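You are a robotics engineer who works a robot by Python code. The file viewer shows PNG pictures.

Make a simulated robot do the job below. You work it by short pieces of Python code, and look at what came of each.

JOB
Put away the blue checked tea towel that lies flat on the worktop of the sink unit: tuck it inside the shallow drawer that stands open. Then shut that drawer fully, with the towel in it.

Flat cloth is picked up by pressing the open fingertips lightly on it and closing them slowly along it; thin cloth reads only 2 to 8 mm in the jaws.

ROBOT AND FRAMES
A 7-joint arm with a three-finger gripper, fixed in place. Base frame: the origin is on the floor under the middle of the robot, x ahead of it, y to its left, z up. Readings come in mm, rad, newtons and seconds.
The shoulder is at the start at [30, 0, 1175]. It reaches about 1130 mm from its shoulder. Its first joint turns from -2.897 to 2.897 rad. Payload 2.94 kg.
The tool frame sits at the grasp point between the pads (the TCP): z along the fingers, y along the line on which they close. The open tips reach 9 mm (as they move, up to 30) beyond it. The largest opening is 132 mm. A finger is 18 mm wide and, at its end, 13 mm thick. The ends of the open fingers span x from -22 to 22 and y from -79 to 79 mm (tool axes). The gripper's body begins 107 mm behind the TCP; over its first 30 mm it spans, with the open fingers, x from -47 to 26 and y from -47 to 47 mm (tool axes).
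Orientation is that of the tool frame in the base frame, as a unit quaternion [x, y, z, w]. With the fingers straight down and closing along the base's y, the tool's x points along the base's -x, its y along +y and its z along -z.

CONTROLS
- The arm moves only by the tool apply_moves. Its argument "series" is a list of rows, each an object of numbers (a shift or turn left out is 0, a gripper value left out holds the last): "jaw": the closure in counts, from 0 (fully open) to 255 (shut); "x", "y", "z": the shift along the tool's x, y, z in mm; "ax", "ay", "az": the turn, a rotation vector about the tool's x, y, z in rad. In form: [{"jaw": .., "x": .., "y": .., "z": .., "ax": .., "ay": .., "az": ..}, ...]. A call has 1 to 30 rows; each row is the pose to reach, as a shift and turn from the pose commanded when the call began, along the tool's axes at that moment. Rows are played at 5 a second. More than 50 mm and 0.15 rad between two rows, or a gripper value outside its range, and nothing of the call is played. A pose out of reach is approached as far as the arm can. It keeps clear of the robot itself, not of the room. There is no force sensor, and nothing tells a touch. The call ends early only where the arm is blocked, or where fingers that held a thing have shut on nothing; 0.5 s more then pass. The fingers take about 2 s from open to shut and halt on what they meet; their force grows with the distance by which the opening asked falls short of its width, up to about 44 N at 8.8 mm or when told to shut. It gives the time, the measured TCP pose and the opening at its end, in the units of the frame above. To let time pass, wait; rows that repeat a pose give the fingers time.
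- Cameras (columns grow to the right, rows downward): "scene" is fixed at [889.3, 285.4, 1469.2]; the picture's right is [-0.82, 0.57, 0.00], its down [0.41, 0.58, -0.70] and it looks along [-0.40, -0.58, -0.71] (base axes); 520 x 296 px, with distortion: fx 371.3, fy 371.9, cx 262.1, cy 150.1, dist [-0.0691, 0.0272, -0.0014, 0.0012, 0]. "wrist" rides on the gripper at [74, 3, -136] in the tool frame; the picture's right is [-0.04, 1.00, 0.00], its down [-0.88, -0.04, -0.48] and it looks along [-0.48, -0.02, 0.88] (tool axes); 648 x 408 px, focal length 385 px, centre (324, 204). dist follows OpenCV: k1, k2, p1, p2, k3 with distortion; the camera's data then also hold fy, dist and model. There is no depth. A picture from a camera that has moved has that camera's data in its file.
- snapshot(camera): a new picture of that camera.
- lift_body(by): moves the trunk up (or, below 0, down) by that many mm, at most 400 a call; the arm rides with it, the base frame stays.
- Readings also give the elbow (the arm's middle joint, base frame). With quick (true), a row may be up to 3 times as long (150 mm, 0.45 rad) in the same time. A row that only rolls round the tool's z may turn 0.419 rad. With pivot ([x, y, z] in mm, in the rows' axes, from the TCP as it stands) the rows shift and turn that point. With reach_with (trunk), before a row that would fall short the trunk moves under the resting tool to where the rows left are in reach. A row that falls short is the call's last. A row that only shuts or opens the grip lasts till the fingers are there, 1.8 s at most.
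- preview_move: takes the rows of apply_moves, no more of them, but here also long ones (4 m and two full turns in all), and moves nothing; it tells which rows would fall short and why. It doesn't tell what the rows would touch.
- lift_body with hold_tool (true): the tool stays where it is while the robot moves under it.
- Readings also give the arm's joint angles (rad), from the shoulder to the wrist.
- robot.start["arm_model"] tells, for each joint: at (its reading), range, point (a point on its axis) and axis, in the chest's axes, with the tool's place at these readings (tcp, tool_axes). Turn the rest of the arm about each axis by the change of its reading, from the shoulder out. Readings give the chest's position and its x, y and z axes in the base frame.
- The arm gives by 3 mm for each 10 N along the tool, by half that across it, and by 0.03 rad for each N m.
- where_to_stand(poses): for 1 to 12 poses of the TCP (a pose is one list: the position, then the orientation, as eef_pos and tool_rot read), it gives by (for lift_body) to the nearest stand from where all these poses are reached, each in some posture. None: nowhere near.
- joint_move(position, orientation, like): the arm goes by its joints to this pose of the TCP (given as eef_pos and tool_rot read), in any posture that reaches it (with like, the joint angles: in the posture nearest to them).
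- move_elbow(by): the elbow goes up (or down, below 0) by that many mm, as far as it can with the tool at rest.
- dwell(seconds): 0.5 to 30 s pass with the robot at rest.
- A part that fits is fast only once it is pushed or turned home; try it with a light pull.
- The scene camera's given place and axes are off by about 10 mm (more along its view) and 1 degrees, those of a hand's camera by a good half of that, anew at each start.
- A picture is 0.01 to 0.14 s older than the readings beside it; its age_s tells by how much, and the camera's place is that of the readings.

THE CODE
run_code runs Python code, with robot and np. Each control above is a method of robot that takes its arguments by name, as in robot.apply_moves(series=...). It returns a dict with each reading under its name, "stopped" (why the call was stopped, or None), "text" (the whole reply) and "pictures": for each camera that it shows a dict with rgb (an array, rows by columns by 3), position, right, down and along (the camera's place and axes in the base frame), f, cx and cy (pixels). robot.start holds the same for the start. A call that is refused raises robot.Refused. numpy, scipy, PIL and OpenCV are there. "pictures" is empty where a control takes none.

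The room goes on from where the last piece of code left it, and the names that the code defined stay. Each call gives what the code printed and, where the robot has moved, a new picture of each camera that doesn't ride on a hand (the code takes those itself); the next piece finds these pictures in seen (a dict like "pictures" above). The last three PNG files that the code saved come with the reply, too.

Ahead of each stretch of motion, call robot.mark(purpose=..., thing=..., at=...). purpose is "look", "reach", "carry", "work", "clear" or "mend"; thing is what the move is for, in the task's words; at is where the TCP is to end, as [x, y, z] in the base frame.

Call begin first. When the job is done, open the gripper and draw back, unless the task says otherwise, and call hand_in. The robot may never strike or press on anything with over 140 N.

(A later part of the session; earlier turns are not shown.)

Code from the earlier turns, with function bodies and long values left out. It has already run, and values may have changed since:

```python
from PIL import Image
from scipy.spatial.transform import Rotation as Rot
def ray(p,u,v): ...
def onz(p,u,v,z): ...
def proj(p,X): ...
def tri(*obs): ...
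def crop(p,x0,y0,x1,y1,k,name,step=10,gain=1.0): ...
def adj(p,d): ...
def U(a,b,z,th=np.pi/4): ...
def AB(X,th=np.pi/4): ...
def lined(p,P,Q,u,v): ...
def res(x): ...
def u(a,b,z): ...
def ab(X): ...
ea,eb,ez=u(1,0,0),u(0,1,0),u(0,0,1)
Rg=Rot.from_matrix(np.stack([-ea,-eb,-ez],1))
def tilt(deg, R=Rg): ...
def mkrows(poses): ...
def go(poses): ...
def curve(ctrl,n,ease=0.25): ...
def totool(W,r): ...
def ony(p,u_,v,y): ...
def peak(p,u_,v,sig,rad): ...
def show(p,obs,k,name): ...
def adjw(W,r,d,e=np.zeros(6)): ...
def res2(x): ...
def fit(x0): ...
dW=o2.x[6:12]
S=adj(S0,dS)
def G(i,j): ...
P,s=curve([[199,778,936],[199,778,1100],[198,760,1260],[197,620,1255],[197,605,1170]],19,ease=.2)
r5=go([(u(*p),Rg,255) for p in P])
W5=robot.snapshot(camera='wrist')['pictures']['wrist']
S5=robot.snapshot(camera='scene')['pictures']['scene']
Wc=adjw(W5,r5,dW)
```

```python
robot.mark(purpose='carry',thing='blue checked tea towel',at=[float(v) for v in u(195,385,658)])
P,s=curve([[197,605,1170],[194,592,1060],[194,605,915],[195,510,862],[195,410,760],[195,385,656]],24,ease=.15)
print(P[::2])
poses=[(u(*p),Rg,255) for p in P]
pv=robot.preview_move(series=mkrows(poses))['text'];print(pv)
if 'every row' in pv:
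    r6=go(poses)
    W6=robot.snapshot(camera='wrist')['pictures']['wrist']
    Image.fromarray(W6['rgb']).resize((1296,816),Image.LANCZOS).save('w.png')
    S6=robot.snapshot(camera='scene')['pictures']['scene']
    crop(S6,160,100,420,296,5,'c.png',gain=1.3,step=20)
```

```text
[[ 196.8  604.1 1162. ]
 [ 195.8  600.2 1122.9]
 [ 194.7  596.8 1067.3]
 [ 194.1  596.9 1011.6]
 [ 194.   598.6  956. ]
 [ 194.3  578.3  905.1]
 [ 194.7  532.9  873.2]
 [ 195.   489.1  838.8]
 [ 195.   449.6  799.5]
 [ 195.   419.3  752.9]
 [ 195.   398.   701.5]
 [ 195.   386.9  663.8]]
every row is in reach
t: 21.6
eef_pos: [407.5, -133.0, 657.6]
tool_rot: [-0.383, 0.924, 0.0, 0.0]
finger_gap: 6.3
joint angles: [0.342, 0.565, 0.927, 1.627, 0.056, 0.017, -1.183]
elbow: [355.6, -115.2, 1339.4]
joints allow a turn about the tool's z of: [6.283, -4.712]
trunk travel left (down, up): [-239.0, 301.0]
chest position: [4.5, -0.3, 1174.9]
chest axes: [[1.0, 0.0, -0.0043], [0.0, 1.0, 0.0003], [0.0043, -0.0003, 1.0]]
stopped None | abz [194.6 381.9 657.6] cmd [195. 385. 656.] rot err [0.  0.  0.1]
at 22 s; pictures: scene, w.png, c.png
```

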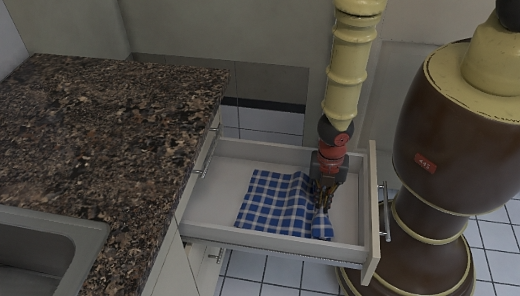

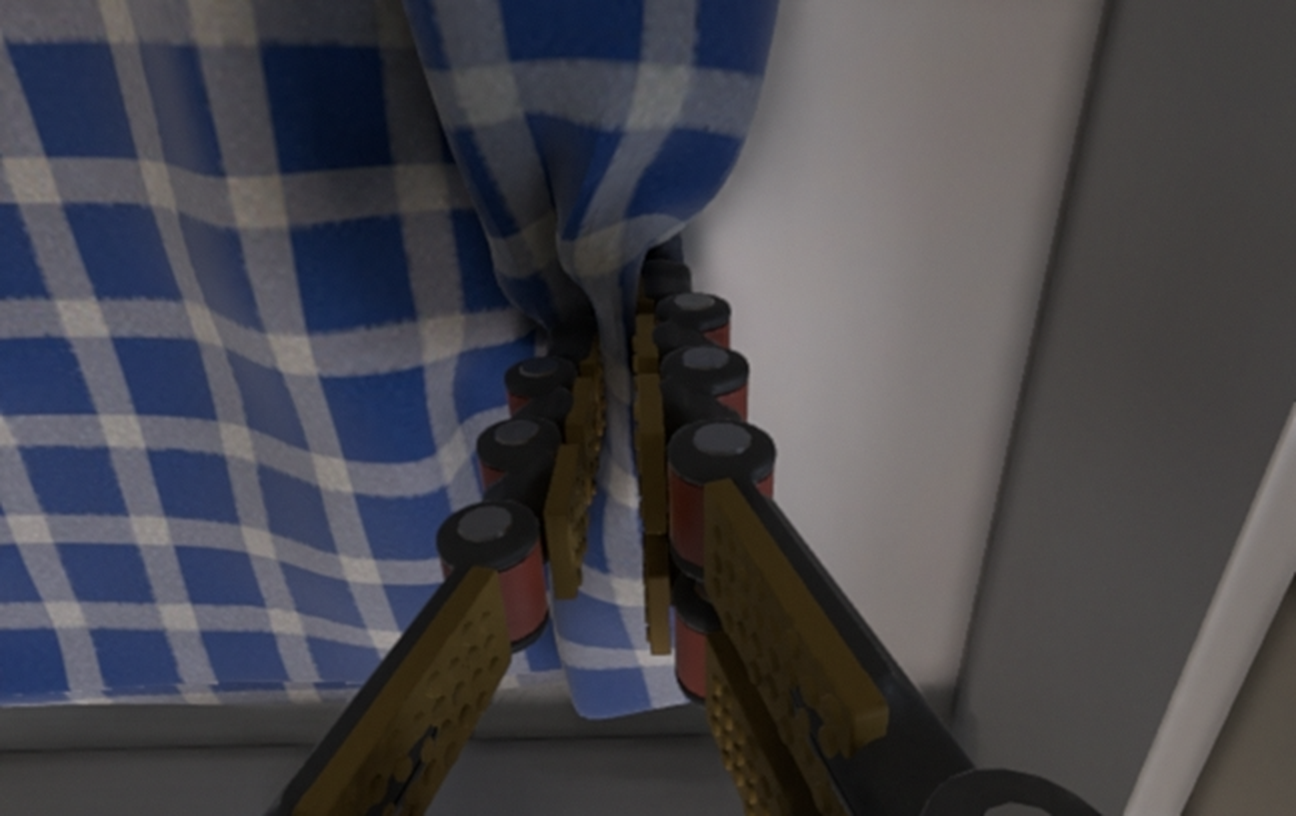

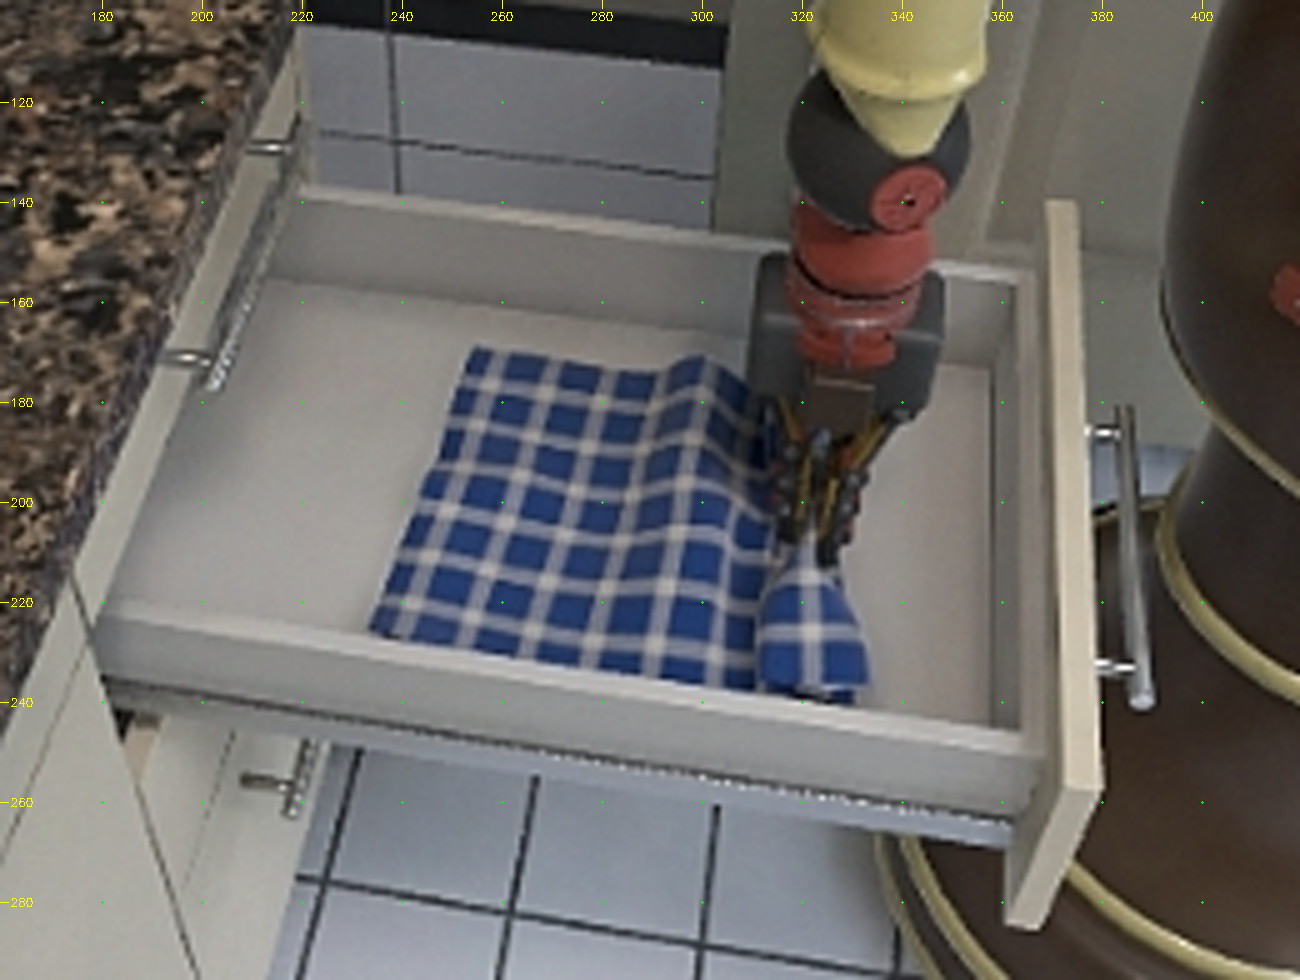

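```python
robot.mark(purpose='carry',thing='blue checked tea towel',at=[float(v) for v in u(195,362,653)])
r=go([(u(195,377,655),Rg,255),(u(195,367,654),Rg,255),(u(195,362,653),Rg,255)])
robot.mark(purpose='clear',thing='blue checked tea towel',at=[float(v) for v in u(195,355,790)])
P,s=curve([[195,362,653],[195,364,730],[195,355,790]],6,ease=.35)
r7=go([(u(195,362,653),Rg,155)]+[(u(*p),Rg,155) for p in P])
W7=robot.snapshot(camera='wrist')['pictures']['wrist']
Image.fromarray(W7['rgb']).resize((1296,816),Image.LANCZOS).save('w.png')
S7=robot.snapshot(camera='scene')['pictures']['scene']
crop(S7,160,100,420,296,5,'c.png',gain=1.3,step=20)
```

```text
t: 22.9
eef_pos: [390.2, -118.5, 656.7]
tool_rot: [-0.382, 0.924, -0.001, 0.0]
finger_gap: 6.3
joint angles: [0.318, 0.513, 1.009, 1.623, 0.054, -0.01, -1.159]
elbow: [346.7, -105.3, 1339.6]
joints allow a turn about the tool's z of: [6.283, -4.712]
trunk travel left (down, up): [-239.0, 301.0]
chest position: [4.2, -0.4, 1174.9]
chest axes: [[1.0, 0.0, -0.0041], [0.0, 1.0, 0.0004], [0.0041, -0.0004, 1.0]]
stopped None | abz [192.6 359.4 656.7] cmd [195. 362. 653.] rot err [-0.1 -0.   0. ]
t: 25.7
eef_pos: [387.7, -113.4, 793.6]
tool_rot: [-0.382, 0.924, -0.001, -0.001]
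finger_gap: 50.9
joint angles: [0.312, 0.218, 0.852, 1.913, -0.005, 0.154, -1.093]
elbow: [283.2, -82.2, 1461.6]
joints allow a turn about the tool's z of: [4.014, -1.92]
trunk travel left (down, up): [-239.0, 301.0]
chest position: [4.7, -0.7, 1174.2]
chest axes: [[1.0, 0.0, -0.0037], [0.0, 1.0, 0.0002], [0.0037, -0.0002, 1.0]]
stopped None | abz [194.5 354.1 793.6] cmd [195. 355. 790.] rot err [-0.1  0.1  0. ]
at 26 s; pictures: scene, w.png, c.png
```

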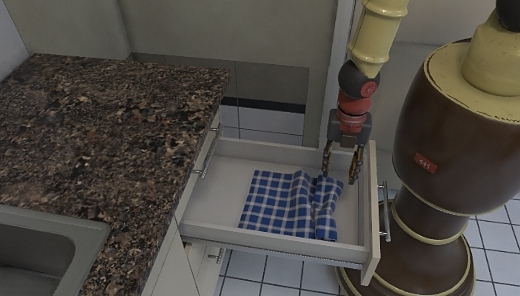

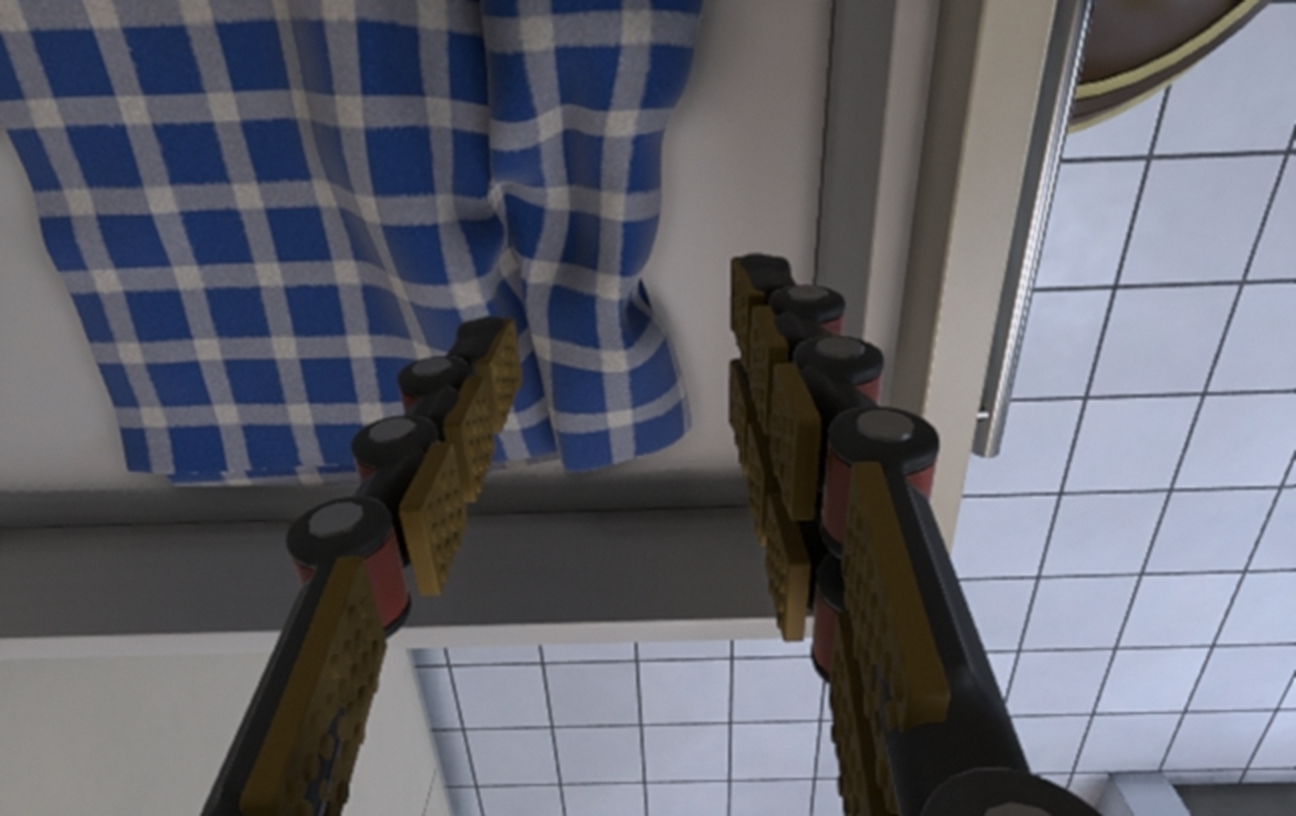

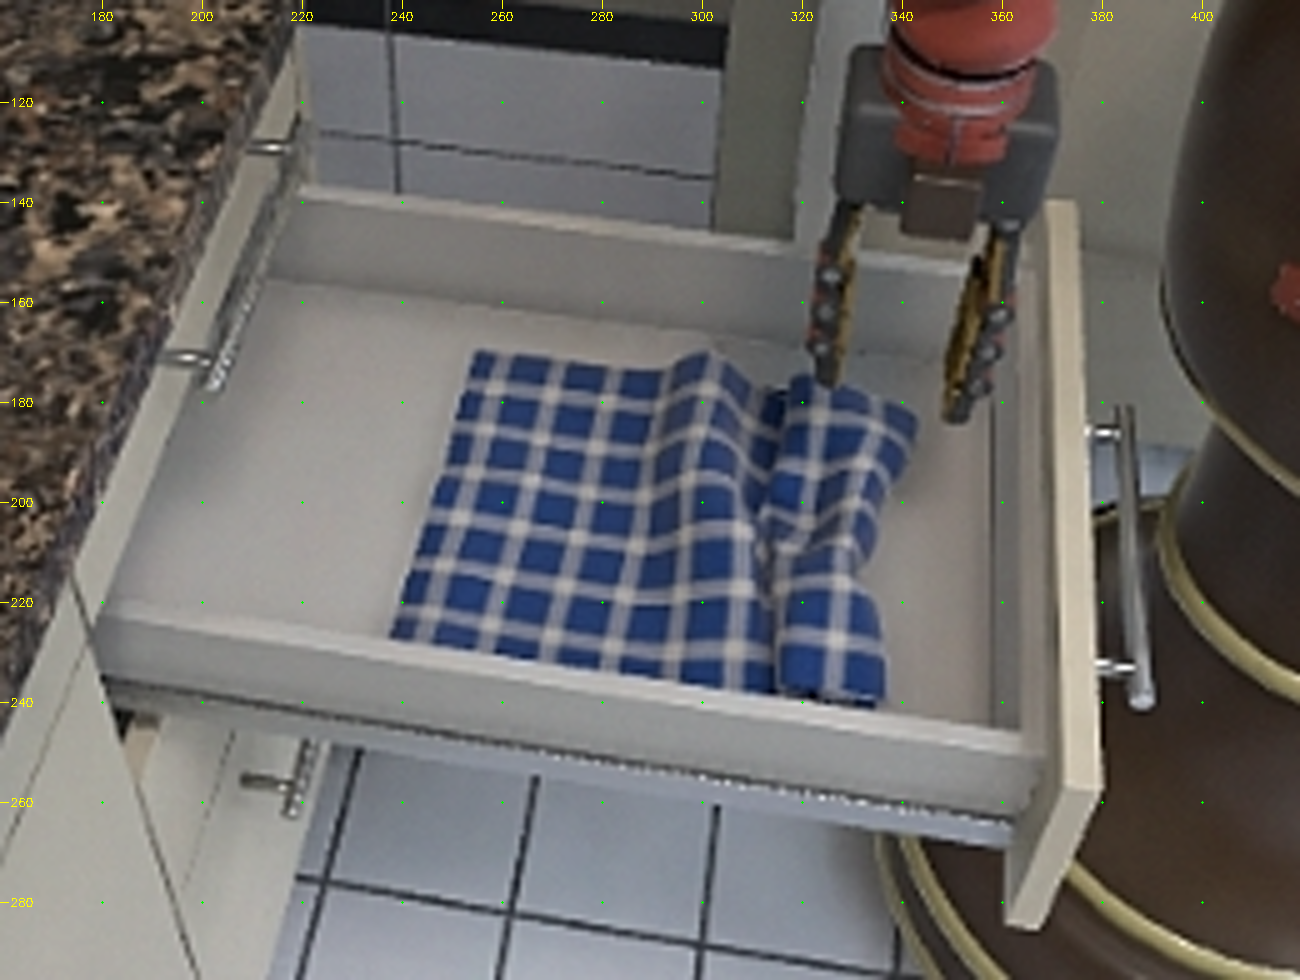

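```python
Wd=adjw(W7,r7,dW)
for s_,w_ in [((327.5,227.5),(309,208.5)),((322.5,182.5),(270,15)),((332,184.5),(318,12)),((388,239.5),(493,227))]:
    X,e=tri((S,*s_),(Wd,*w_));print(ab(X),e)
print('panel top edges',[ab(onz(Wd,*px,727)) for px in [(491,5),(462,200),(528,5),(480,260)]])
# trunk radius from its outline
for px in [(423,62),(408,85),(398,120),(393,150),(395,172),(403,186),(393,207)]:
    o_,d_=ray(S,*px);t=-(o_[:2]@d_[:2])/(d_[:2]@d_[:2]);X=o_+t*d_;print(px,X,np.hypot(*X[:2]).round())
def tippose(a,b,z,deg,jaw=255):
    R=tilt(deg);return (u(a,b,z)-R.apply([0,0,28]),R,jaw)
for a_ in (197,240,280):
  for t0 in (10,20,28):
    rt=[tippose(a_,240,762,t0/2),tippose(a_,222,740,t0),tippose(a_,222,700,t0),tippose(a_,350,700,30),tippose(a_,550,700,50),tippose(a_,722,698,58)]
    print(a_,t0,robot.preview_move(series=mkrows(rt))['text'])
```

```text
[276.7 364.3 648.5] [0.2, 0.2]
[127.1 384.5 649.5] [2.6, 2.6]
[126.7 354.6 645.7] [4.7, 4.7]
[294.5 211.3 659.2] [1.3, 1.3]
panel top edges [array([124.5, 265.6, 727. ]), array([230.5, 265.4, 727. ]), array([125.2, 247.9, 727. ]), array([276.6, 247.4, 727. ])]
(423, 62) [  86.2 -157.3  963.3] 179.0
(408, 85) [  98.4 -171.5  888.7] 198.0
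(398, 120) [  96.4 -169.2  764.9] 195.0
(393, 150) [  87.4 -158.7  643.6] 181.0
(395, 172) [  69.4 -135.8  548.1] 153.0
(403, 186) [  46.7 -102.1  492.2] 112.0
(393, 207) [  49.1 -106.   370. ] 117.0
197 10 every row is in reach
197 20 would fall short: row 2, 3 (row 2: the arm would meet the robot's body; short by 6.0 mm and 0.035 rad; another posture of the arm reaches the last pose; with reach_with the robot looks for a place from which the rows are in reach)
197 28 would fall short: row 2, 3 (row 2: the arm would meet the robot's body; short by 19.0 mm and 0.122 rad; another posture of the arm reaches the last pose; with reach_with the robot looks for a place from which the rows are in reach)
240 10 every row is in reach
240 20 every row is in reach
240 28 every row is in reach
280 10 every row is in reach
280 20 every row is in reach
280 28 every row is in reach
at 26 s; pictures: scene
```

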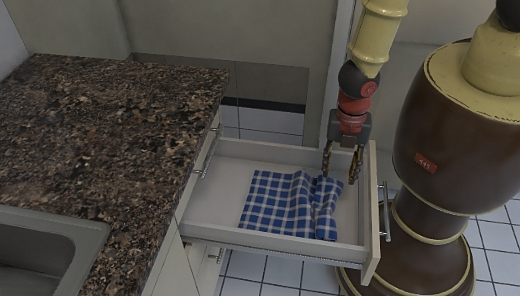

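```python
M=robot.start['arm_model']
def fk(q):
    R=Rot.identity();t=np.zeros(3)
    for i in range(7):
        Ri=Rot.from_rotvec(np.array(M['axis'][i])*(q[i]-M['at'][i]));p=np.array(M['point'][i])
        t=t+R.apply(p-Ri.apply(p));R=R*Ri
    C=Rot.from_matrix(np.array(r7['chest axes']).T)
    return C.apply(R.apply(M['tcp'])+t)+r7['chest position'],C*R*Rot.from_matrix(np.array(M['tool_axes']).T)
def sim(poses,q):
    q=np.array(q);out=[]
    for P in poses:
        for it in range(25):
            p,R=fk(q);e=np.r_[(P[0]-p)/1000,(P[1]*R.inv()).as_rotvec()*.3]
            J=np.zeros((6,7))
            for i in range(7):
                d=q.copy();d[i]+=1e-5;p2,R2=fk(d);J[:,i]=np.r_[(p2-p)/1000,(R2*R.inv()).as_rotvec()*.3]/1e-5
            q=q+.4*J.T@np.linalg.solve(J@J.T+1e-5*np.eye(6),e)
        out.append(q.copy())
    return np.array(out)
print(fk(r7['joint angles'])[0],r7['eef_pos'])
def approach(A,t_mid,t_end):
    P,s=curve([[195,355,762,0],[A-25,270,768,0],[A,215,765,t_mid],[A,219,690,t_end]],9,ease=.25)
    return P,[tippose(*p,jaw=min(255,155+25*(k+1))) for k,p in enumerate(P)]
def push(A,t0):
    P,s=curve([[A,219,690,t0],[A,330,690,t0+18],[A,560,690,48],[A,695,690,56]],24,ease=.2)
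    return P,[tippose(*p) for p in P]
with np.printoptions(precision=2):
  for tm,te in ((0,0),(0,6),(8,15)):
    Pa,pa=approach(255,tm,te);Pp,pp=push(255,te)
    print(tm,te);print(sim(pa+pp,r7['joint angles'])[2::3])
print(Pa)
```

```text
[ 382.9 -114.6  796.1] [387.7, -113.4, 793.6]
0 0
[[ 0.16  0.18  0.88  1.97  0.    0.11 -0.95]
 [-0.06  0.18  0.93  2.01  0.02  0.02 -0.74]
 [-0.08  0.16  1.21  1.76  0.06  0.01 -0.77]
 [-0.07  0.42  0.88  1.96  0.37 -0.19 -1.08]
 [-0.03  0.51  0.79  1.98  0.56 -0.37 -1.3 ]
 [ 0.01  0.57  0.77  1.92  0.62 -0.54 -1.4 ]
 [ 0.07  0.64  0.77  1.84  0.63 -0.69 -1.46]
 [ 0.13  0.72  0.77  1.73  0.61 -0.8  -1.51]
 [ 0.2   0.8   0.74  1.61  0.58 -0.86 -1.57]
 [ 0.26  0.89  0.7   1.49  0.56 -0.88 -1.62]
 [ 0.29  0.93  0.67  1.43  0.54 -0.88 -1.64]]
0 6
[[ 0.16  0.18  0.88  1.97  0.    0.11 -0.95]
 [-0.07  0.05  1.08  1.93 -0.21  0.07 -0.5 ]
 [-0.16 -0.27  1.7   1.51 -0.55  0.16 -0.08]
 [-0.15 -0.44  1.89  1.39 -0.71  0.24  0.05]
 [-0.1  -0.63  2.16  1.18 -0.97  0.34  0.22]
 [-0.03 -0.68  2.37  0.92 -1.17  0.4   0.32]
 [ 0.05 -0.51  2.51  0.52 -1.34  0.43  0.38]
 [ 0.12 -0.12  2.48  0.14 -1.58  0.44  0.52]
 [ 0.2   0.22  2.34 -0.07 -1.81  0.45  0.67]
 [ 0.26  0.48  2.17 -0.19 -1.96  0.46  0.76]
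 [ 0.29  0.6   2.07 -0.23 -2.02  0.46  0.79]]
8 15
[[ 0.16  0.17  0.89  1.97 -0.06  0.1  -0.88]
 [-0.17 -0.39  1.55  1.72 -0.57  0.21 -0.06]
 [-0.3  -0.66  2.04  1.42 -0.85  0.31  0.33]
 [-0.28 -0.76  2.16  1.35 -0.97  0.37  0.41]
 [-0.2  -0.87  2.35  1.18 -1.18  0.45  0.5 ]
 [-0.1  -0.85  2.53  0.9  -1.33  0.49  0.51]
 [ 0.02 -0.54  2.64  0.41 -1.42  0.48  0.46]
 [ 0.11 -0.09  2.5   0.09 -1.65  0.46  0.59]
 [ 0.19  0.23  2.34 -0.07 -1.84  0.46  0.7 ]
 [ 0.26  0.48  2.16 -0.18 -1.97  0.46  0.77]
 [ 0.29  0.59  2.07 -0.22 -2.03  0.46  0.8 ]]
[[199.  345.2 762.7   0. ]
 [208.  323.7 764.1   0.2]
 [218.9 297.3 765.5   0.6]
 [230.1 271.  766.6   1.6]
 [241.5 244.8 766.6   3.7]
 [250.9 224.7 751.6   8. ]
 [254.2 219.  723.9  11.6]
 [254.9 218.6 700.6  14. ]
 [255.  219.  690.   15. ]]
at 26 s; pictures: none, as the robot has not moved
```

```python
def tp(a,b,z,ta,tb,jaw=255):
    R=Rot.from_rotvec(np.cross(-ez,ea*np.radians(ta)+eb*np.radians(tb)))*Rg
    return (u(a,b,z)-R.apply([0,0,28]),R,jaw)
A=258
Pa,s=curve([[195,355,762,0,0],[A-25,270,768,6,8],[A,212,768,10,9],[A,218,690,10,11]],10,ease=.25)
pa=[tp(*p,jaw=min(255,155+25*(k+1))) for k,p in enumerate(Pa)]
Pp,s=curve([[A,218,690,10,11],[A,330,690,8,28],[A,560,690,2,48],[A,690,690,0,56]],26,ease=.2)
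pp=[tp(*p) for p in Pp]
with np.printoptions(precision=2): print(sim(pa+pp,r7['joint angles'])[1::2])
print(Pa)
print(robot.preview_move(series=mkrows(pa+pp[1::2]))['text'])
```

```text
[[ 0.25  0.18  0.9   1.95  0.1   0.06 -1.13]
 [ 0.11 -0.13  1.24  1.89  0.3   0.01 -1.2 ]
 [-0.05 -0.38  1.45  1.89  0.37 -0.03 -1.11]
 [-0.13 -0.44  1.7   1.73  0.37 -0.09 -1.03]
 [-0.14 -0.4   1.8   1.62  0.36 -0.13 -1.01]
 [-0.13 -0.33  1.74  1.63  0.42 -0.19 -1.08]
 [-0.11 -0.23  1.68  1.62  0.5  -0.28 -1.19]
 [-0.07 -0.13  1.64  1.58  0.58 -0.38 -1.3 ]
 [-0.03 -0.06  1.62  1.52  0.62 -0.46 -1.38]
 [ 0.01  0.02  1.61  1.45  0.65 -0.53 -1.46]
 [ 0.05  0.09  1.59  1.37  0.67 -0.58 -1.52]
 [ 0.09  0.17  1.57  1.29  0.68 -0.62 -1.58]
 [ 0.13  0.25  1.54  1.21  0.68 -0.65 -1.63]
 [ 0.17  0.33  1.51  1.12  0.68 -0.67 -1.68]
 [ 0.21  0.42  1.47  1.03  0.68 -0.69 -1.73]
 [ 0.24  0.51  1.42  0.95  0.68 -0.7  -1.77]
 [ 0.27  0.57  1.38  0.88  0.67 -0.71 -1.8 ]
 [ 0.28  0.61  1.36  0.85  0.67 -0.71 -1.81]]
[[198.8 346.6 762.6   0.6   0.8]
 [206.8 328.6 763.8   1.9   2.4]
 [217.5 304.6 765.3   3.6   4.5]
 [228.1 280.6 766.7   5.2   6.4]
 [238.7 256.5 767.7   6.9   7.9]
 [249.1 232.7 766.    8.6   8.7]
 [255.4 219.8 744.9   9.6   9.5]
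 [257.5 217.  718.9   9.9  10.2]
 [258.  217.4 699.2  10.   10.8]
 [258.  218.  690.   10.   11. ]]
every row is in reach
at 26 s; pictures: scene
```

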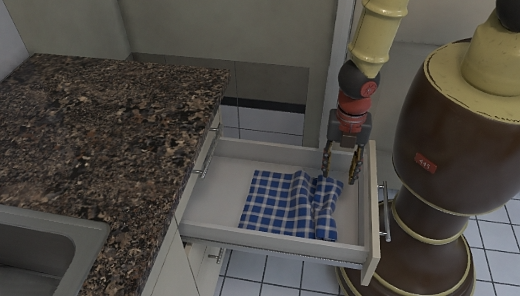

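```python
pa=[tp(*p) for p in Pa]
robot.mark(purpose='reach',thing='shallow drawer',at=[float(v) for v in pa[-1][0]])
r8=go(pa)
W8=robot.snapshot(camera='wrist')['pictures']['wrist']
Image.fromarray(W8['rgb']).resize((1296,816),Image.LANCZOS).save('w.png')
S8=robot.snapshot(camera='scene')['pictures']['scene']
crop(S8,260,60,520,296,4,'c.png',gain=1.3,step=20)
print(robot.preview_move(series=mkrows(pp))['text'])
```

```text
t: 28.9
eef_pos: [326.8, 27.1, 720.3]
tool_rot: [-0.38, 0.916, -0.054, 0.118]
finger_gap: 0.1
joint angles: [-0.127, -0.194, 1.578, 1.756, 0.159, -0.258, -0.817]
elbow: [212.6, 22.4, 1393.4]
joints allow a turn about the tool's z of: [3.84, -2.269]
trunk travel left (down, up): [-239.0, 301.0]
chest position: [3.4, 2.8, 1171.5]
chest axes: [[1.0, 0.0, -0.0025], [0.0, 1.0, -0.0011], [0.0025, 0.0011, 1.0]]
stopped None | abz [250.5 211.6 720.3] cmd [253.2 212.7 717.1] rot err [ 0.2 -0.1  0.2]
every row is in reach
at 29 s; pictures: scene, w.png, c.png
```

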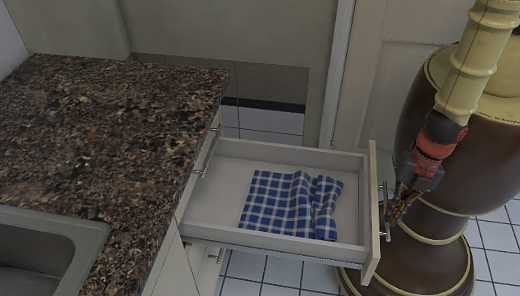

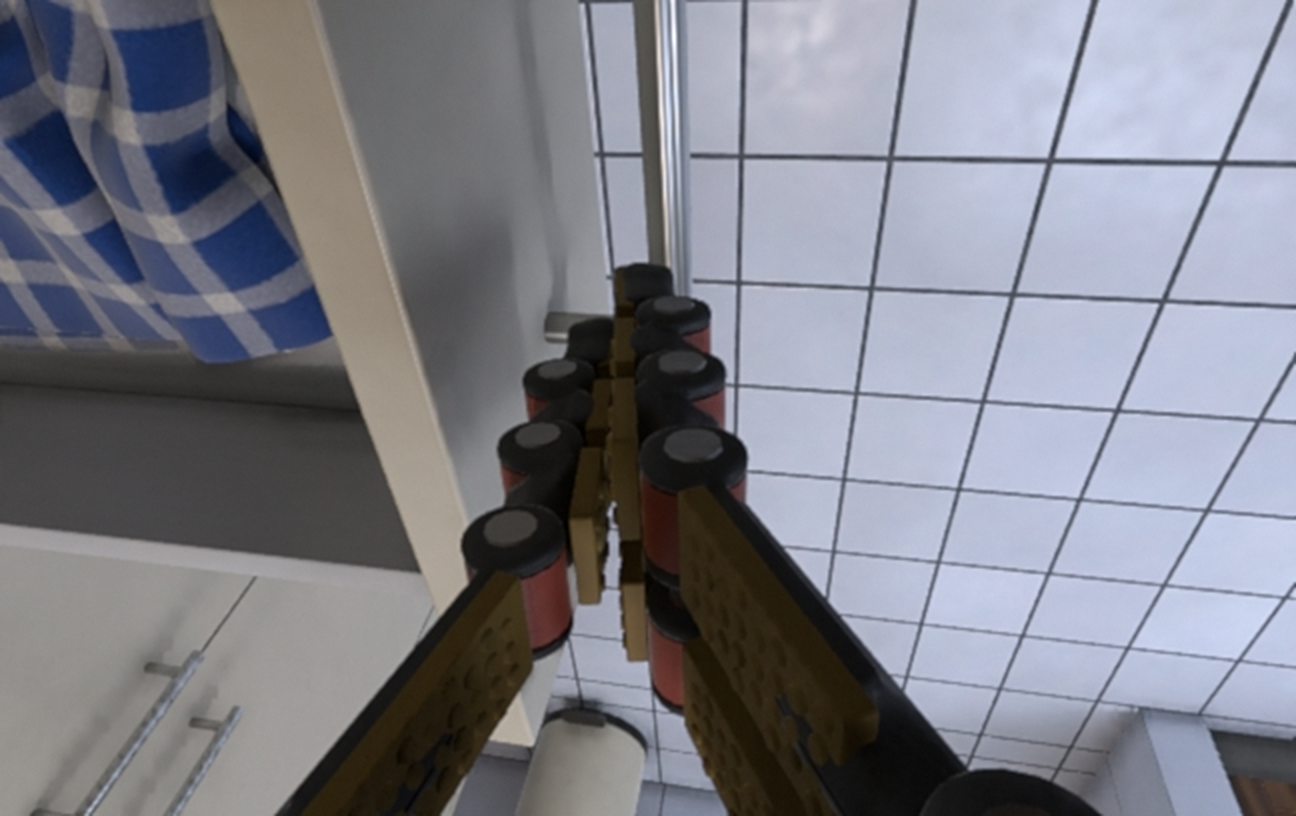

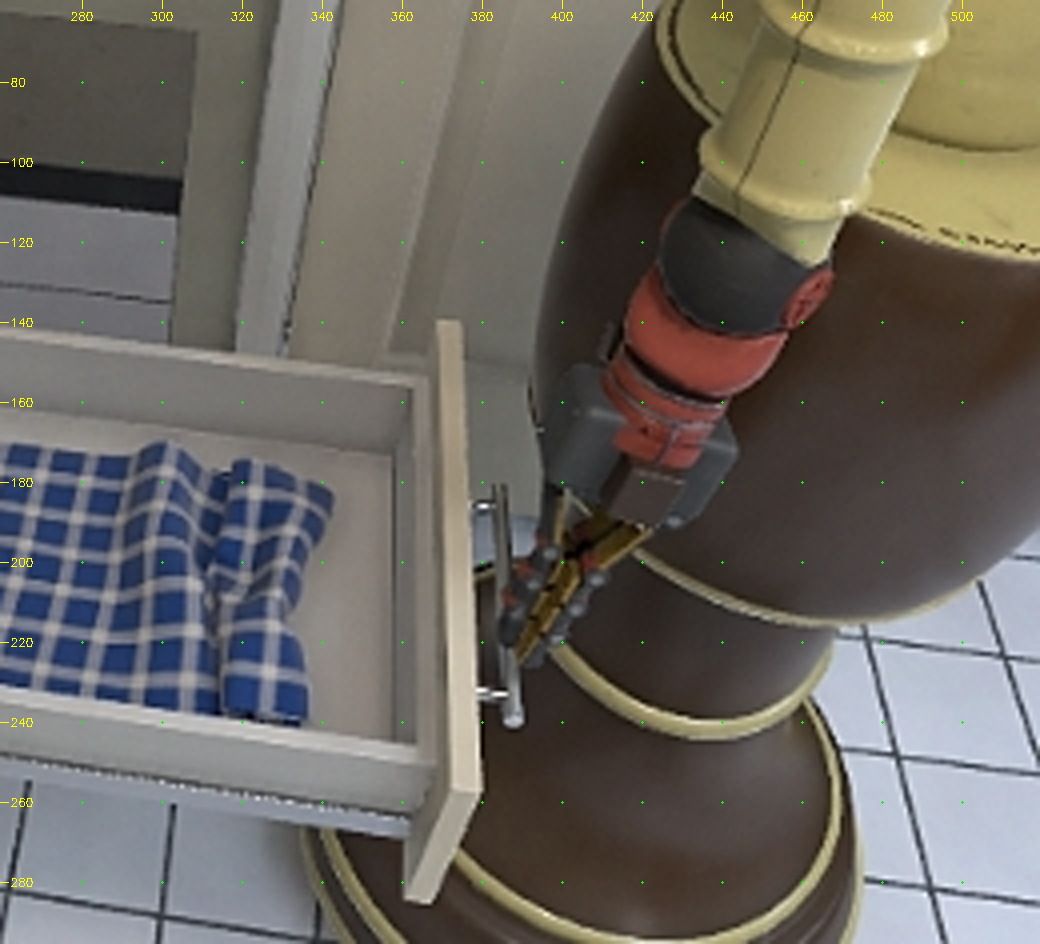

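```python
robot.mark(purpose='work',thing='shallow drawer',at=[float(v) for v in tp(A,716,690,0,56)[0]])
r9=go(pp)
def tipof(r): return ab(np.array(r['eef_pos'])+Rot.from_quat(r['tool_rot']).apply([0,0,28]))
print('tip',tipof(r9))
W9=robot.snapshot(camera='wrist')['pictures']['wrist']
Image.fromarray(W9['rgb']).resize((1296,816),Image.LANCZOS).save('w.png')
S9=robot.snapshot(camera='scene')['pictures']['scene']
crop(S9,140,80,360,296,5,'c.png',gain=1.3,step=20)
```

```text
t: 34.6
eef_pos: [653.6, -290.5, 705.7]
tool_rot: [-0.337, 0.816, -0.434, 0.182]
finger_gap: 0.1
joint angles: [0.281, 0.682, 1.166, 1.063, 0.599, -0.785, -1.717]
elbow: [361.4, -94.9, 1254.5]
joints allow a turn about the tool's z of: [4.887, -1.222]
trunk travel left (down, up): [-239.0, 301.0]
chest position: [6.0, -1.2, 1177.2]
chest axes: [[1.0, 0.0, -0.0051], [0.0, 1.0, 0.0004], [0.0051, -0.0004, 1.0]]
stopped None | abz [257.7 667.2 705.7] cmd [258.  666.8 705.7] rot err [ 0.1 -0.3  0.1]
tip [257.8 690.5 690.1]
at 35 s; pictures: scene, w.png, c.png
```

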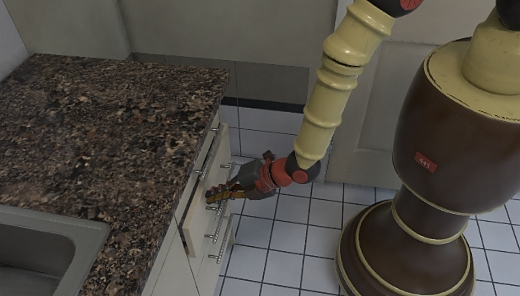

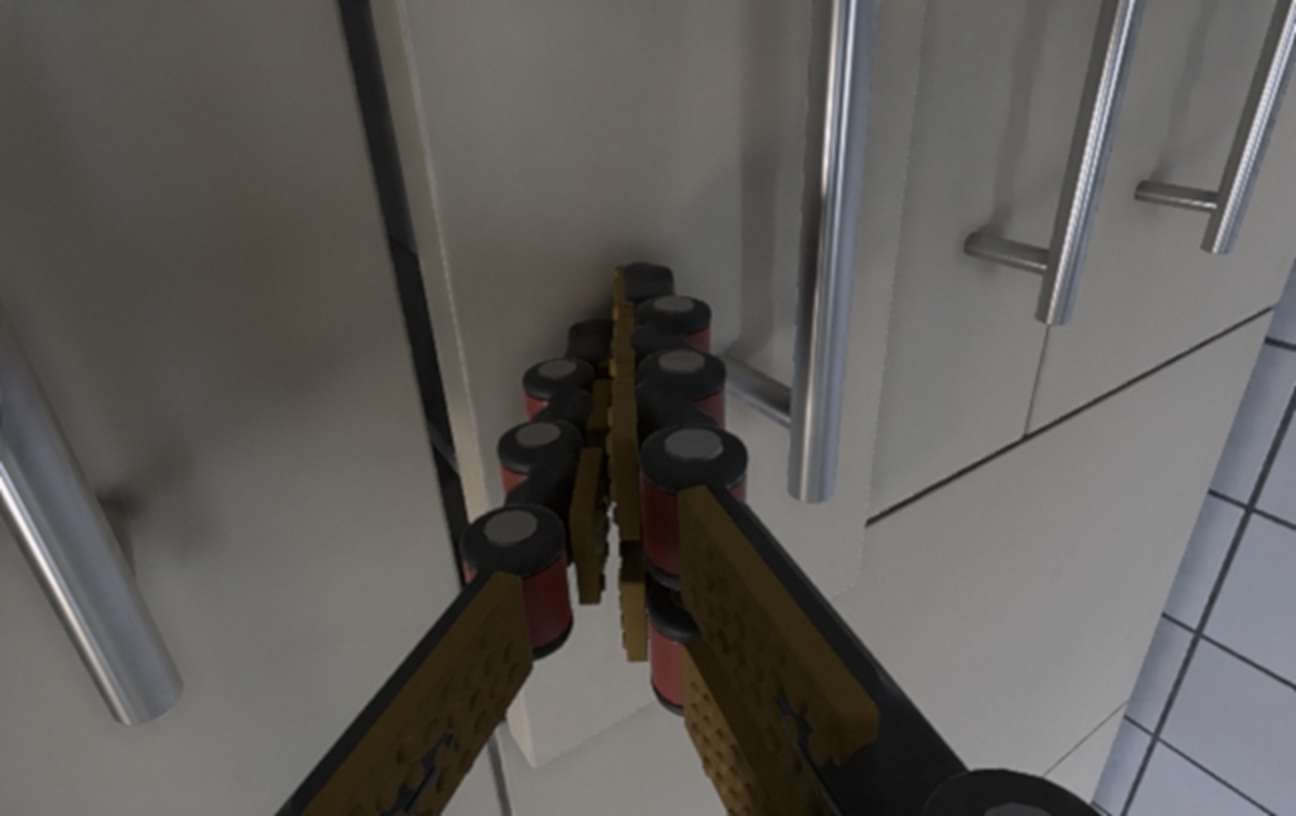

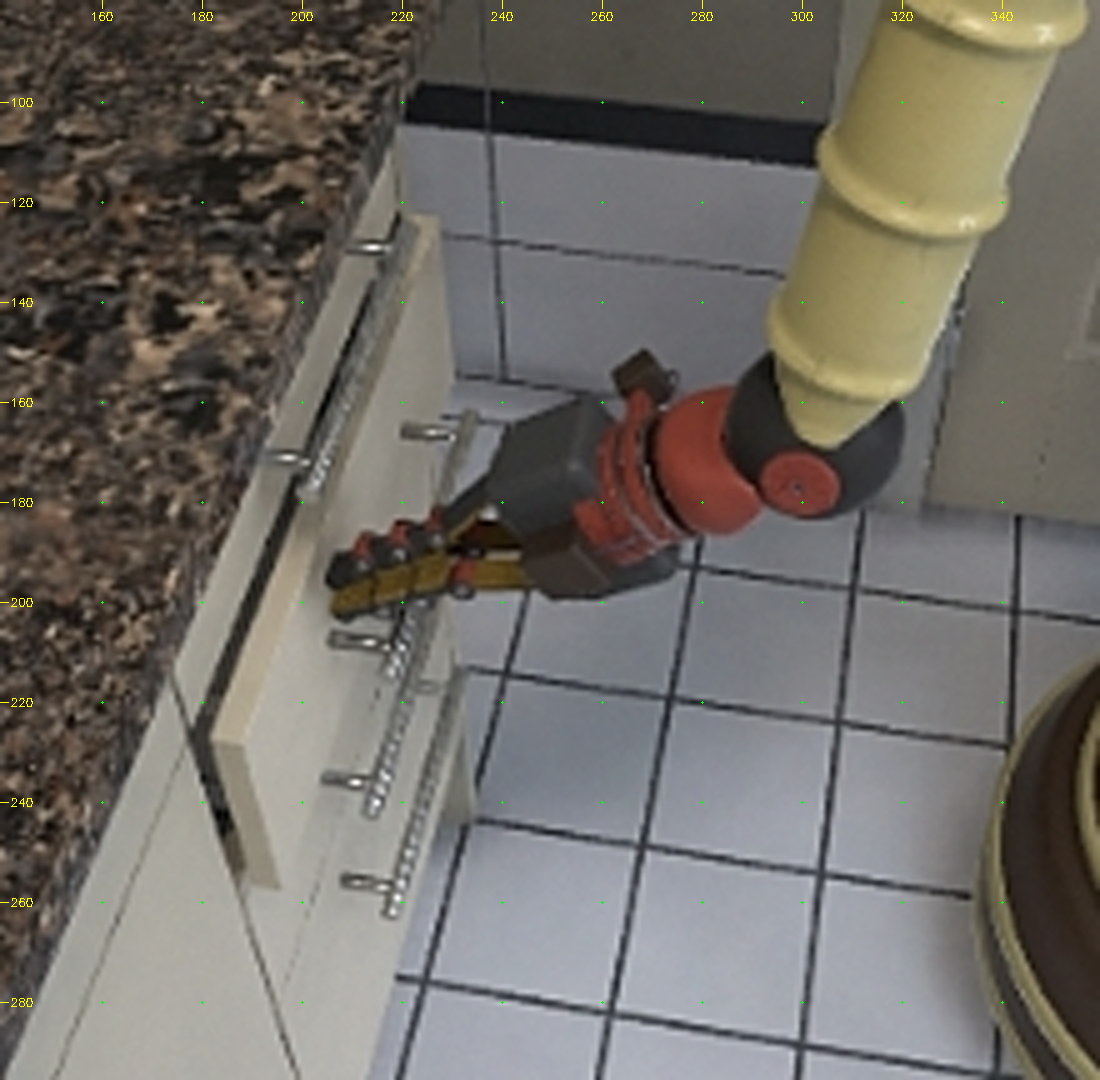

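```python
def ona(p,a_,b_,a):
    o_,d_=ray(p,a_,b_);return ab(o_+d_*(a-o_@ea)/(d_@ea))
c1=ona(S,188.3,228.3,389);c2=ona(S,195.8,257.3,389);c0=ona(S,177.5,228,391);c3=ona(S,187,256,391)
print(c1,c2,c0,c3)
rest=(c0[1]+c3[1]-c1[1]-c2[1])/2;print('rest',rest)
assert 20<rest<32
bend=690+rest+3
P,s=curve([[A,690,690,0,56],[A,bend,690,0,57]],6,ease=.4)
r10=go([tp(*p) for p in P]);print('tip',tipof(r10),bend)
W10=robot.snapshot(camera='wrist')['pictures']['wrist']
Image.fromarray(W10['rgb']).resize((1296,816),Image.LANCZOS).save('w.png')
S10=robot.snapshot(camera='scene')['pictures']['scene']
crop(S10,140,80,360,296,5,'c.png',gain=1.3,step=20)
```

```text
[389.  693.8 727.6] [389.  695.3 589.8] [391.  720.6 724.6] [391.  718.5 592.6]
rest 24.99643709047689
t: 36.2
eef_pos: [670.7, -308.1, 704.8]
tool_rot: [-0.338, 0.812, -0.441, 0.182]
finger_gap: 0.1
joint angles: [0.304, 0.728, 1.129, 1.018, 0.593, -0.768, -1.747]
elbow: [366.5, -105.2, 1243.9]
joints allow a turn about the tool's z of: [4.887, -1.222]
trunk travel left (down, up): [-239.0, 301.0]
chest position: [5.5, -0.9, 1177.3]
chest axes: [[1.0, 0.0001, -0.0047], [-0.0001, 1.0, 0.0002], [0.0047, -0.0002, 1.0]]
stopped None | abz [257.4 691.8 704.8] cmd [258.  694.5 705.2] rot err [-0.1  0.1  0.2]
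tip [257.4 715.2 689.5] 717.9964370904769
at 36 s; pictures: scene, w.png, c.png
```

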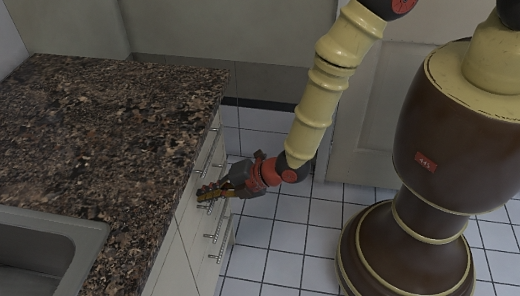

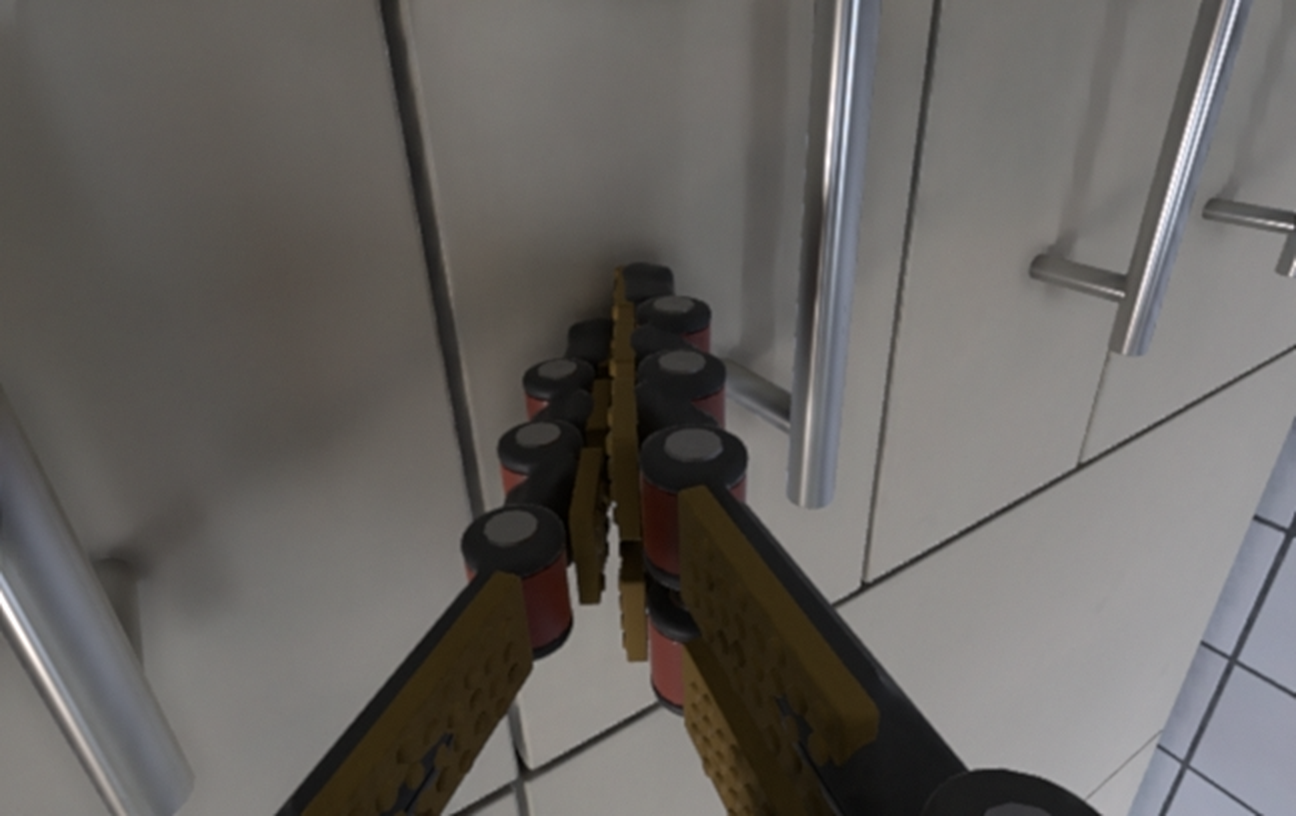

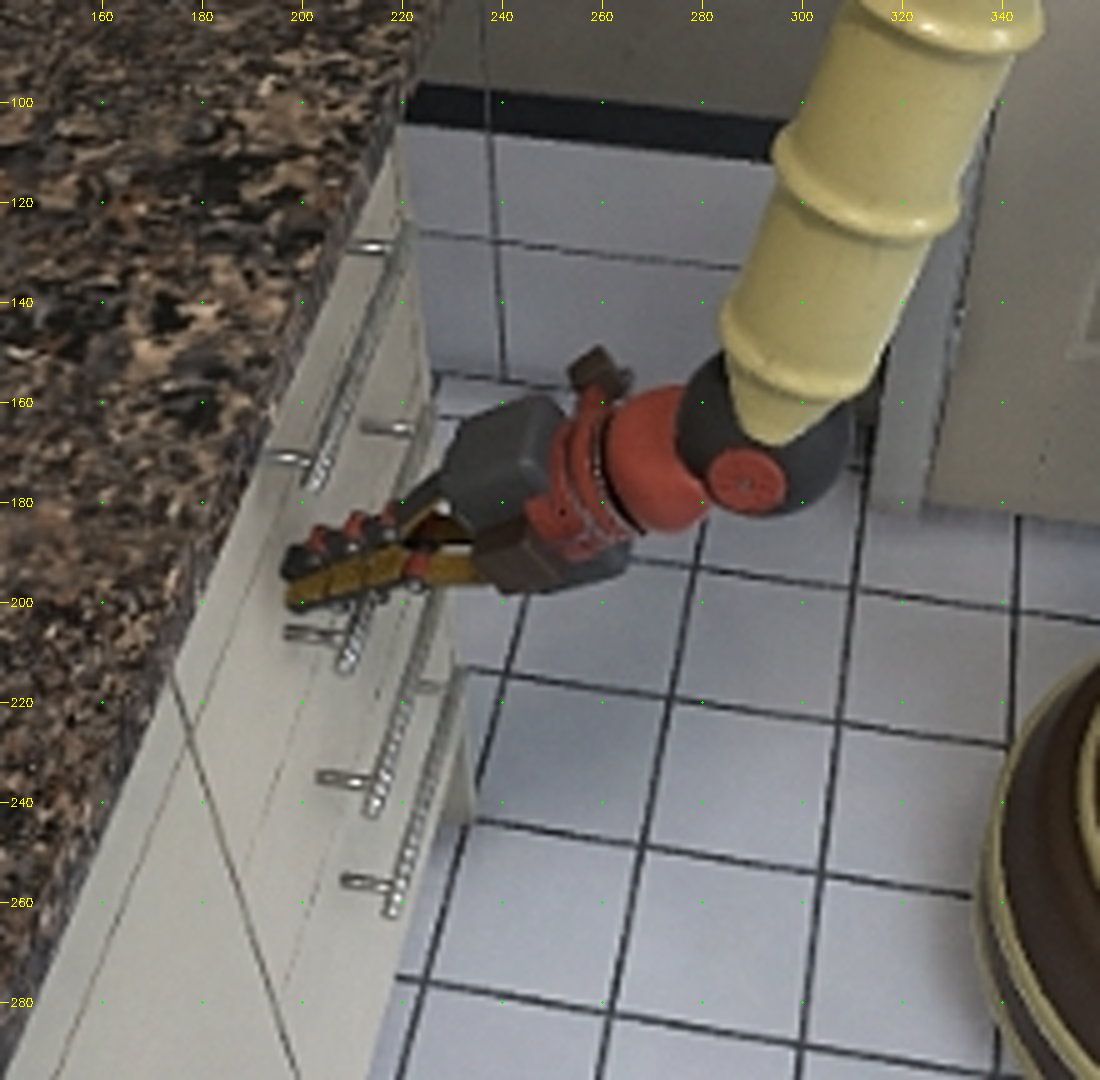

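```python
P,s=curve([[A,bend,690,0,57],[A,640,712,0,57],[A,540,770,0,52]],8,ease=.3)
ps=[tp(*p,jaw=(255 if p[1]>655 else 0)) for p in P]
robot.mark(purpose='clear',thing='shallow drawer',at=[float(v) for v in ps[-1][0]])
r11=go(ps)
W11=robot.snapshot(camera='wrist')['pictures']['wrist']
Image.fromarray(W11['rgb']).resize((1296,816),Image.LANCZOS).save('w.png')
S11=robot.snapshot(camera='scene')['pictures']['scene']
crop(S11,140,100,280,296,6,'c.png',gain=1.3,step=20)
print('handle ends',[ona(S,*px,294) for px in [(202.3,176.8),(208.7,213),(213.8,241.5),(217.7,262)]])
```

```text
t: 38.3
eef_pos: [544.5, -185.6, 788.9]
tool_rot: [-0.345, 0.831, -0.403, 0.169]
finger_gap: 91.7
joint angles: [0.101, 0.227, 1.302, 1.501, 0.738, -0.824, -1.66]
elbow: [304.0, -29.6, 1364.5]
joints allow a turn about the tool's z of: [4.712, -1.396]
trunk travel left (down, up): [-239.0, 301.0]
chest position: [5.4, 1.4, 1177.2]
chest axes: [[1.0, 0.0, -0.0041], [0.0, 1.0, -0.0004], [0.0041, 0.0004, 1.0]]
stopped None | abz [254.5 515.9 788.9] cmd [258.  517.9 787.2] rot err [0.2 0.  0.3]
handle ends [array([294. , 676.9, 808.5]), array([294. , 678.2, 661.9]), array([294. , 679.5, 518.8]), array([294. , 679.9, 395.5])]
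at 39 s; pictures: scene, w.png, c.png
```

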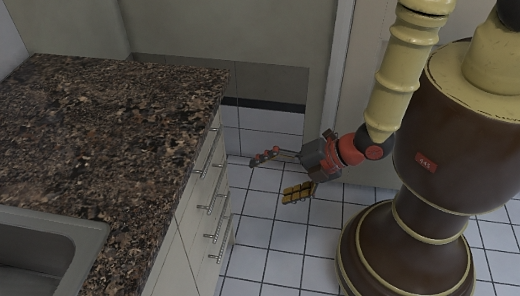

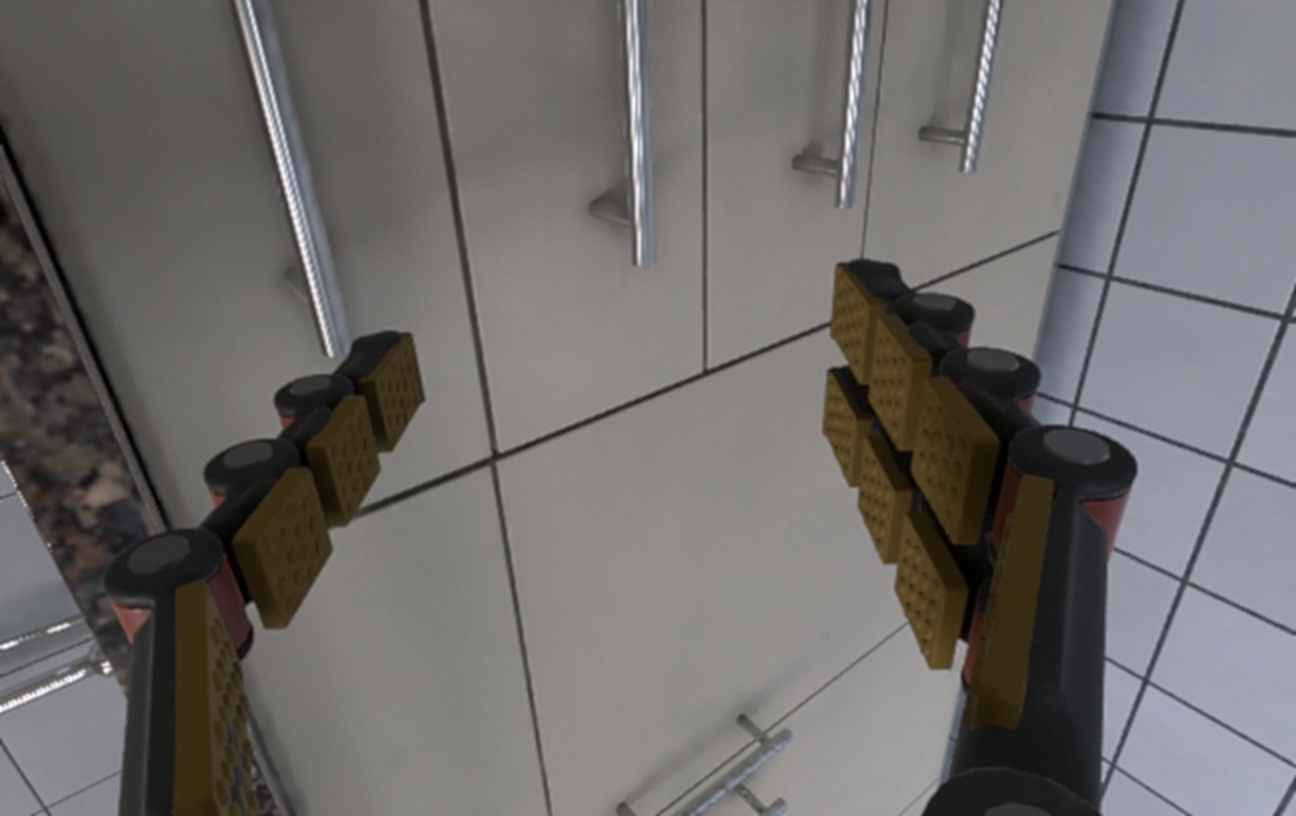

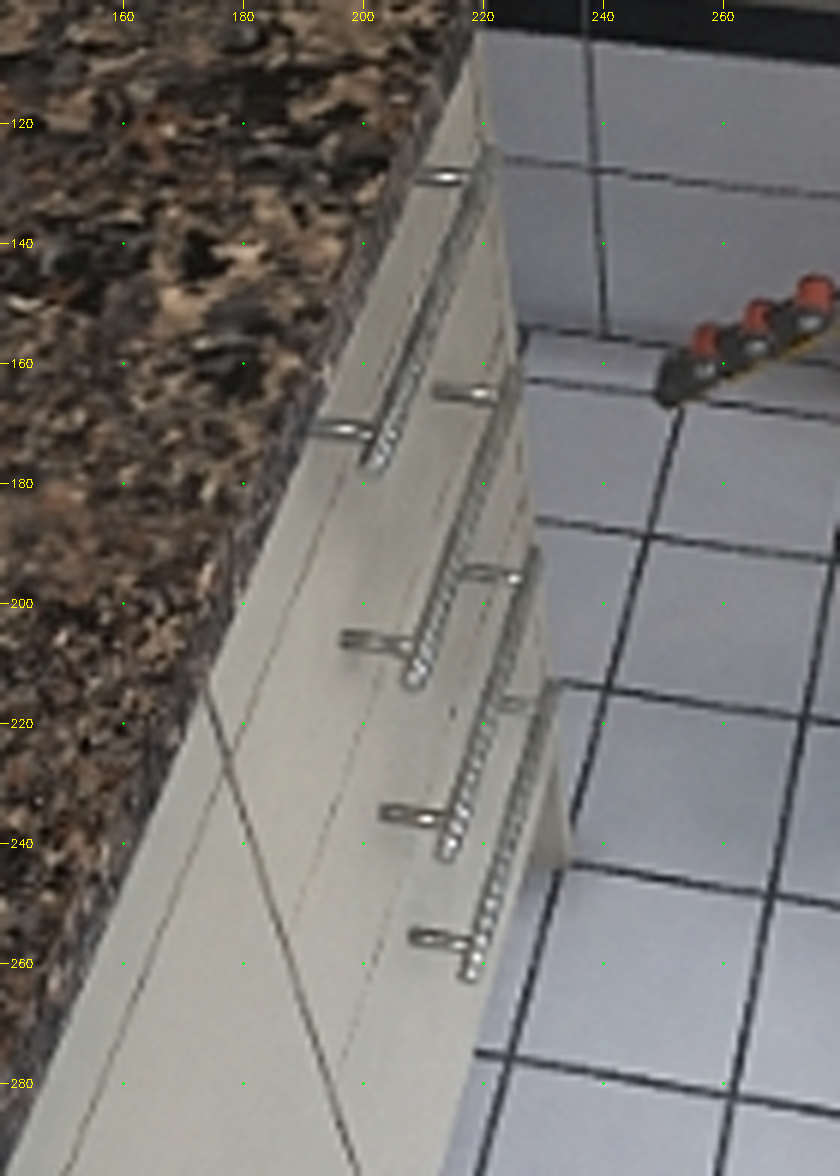

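Request:
hand_in()

```text
Handed in.
```

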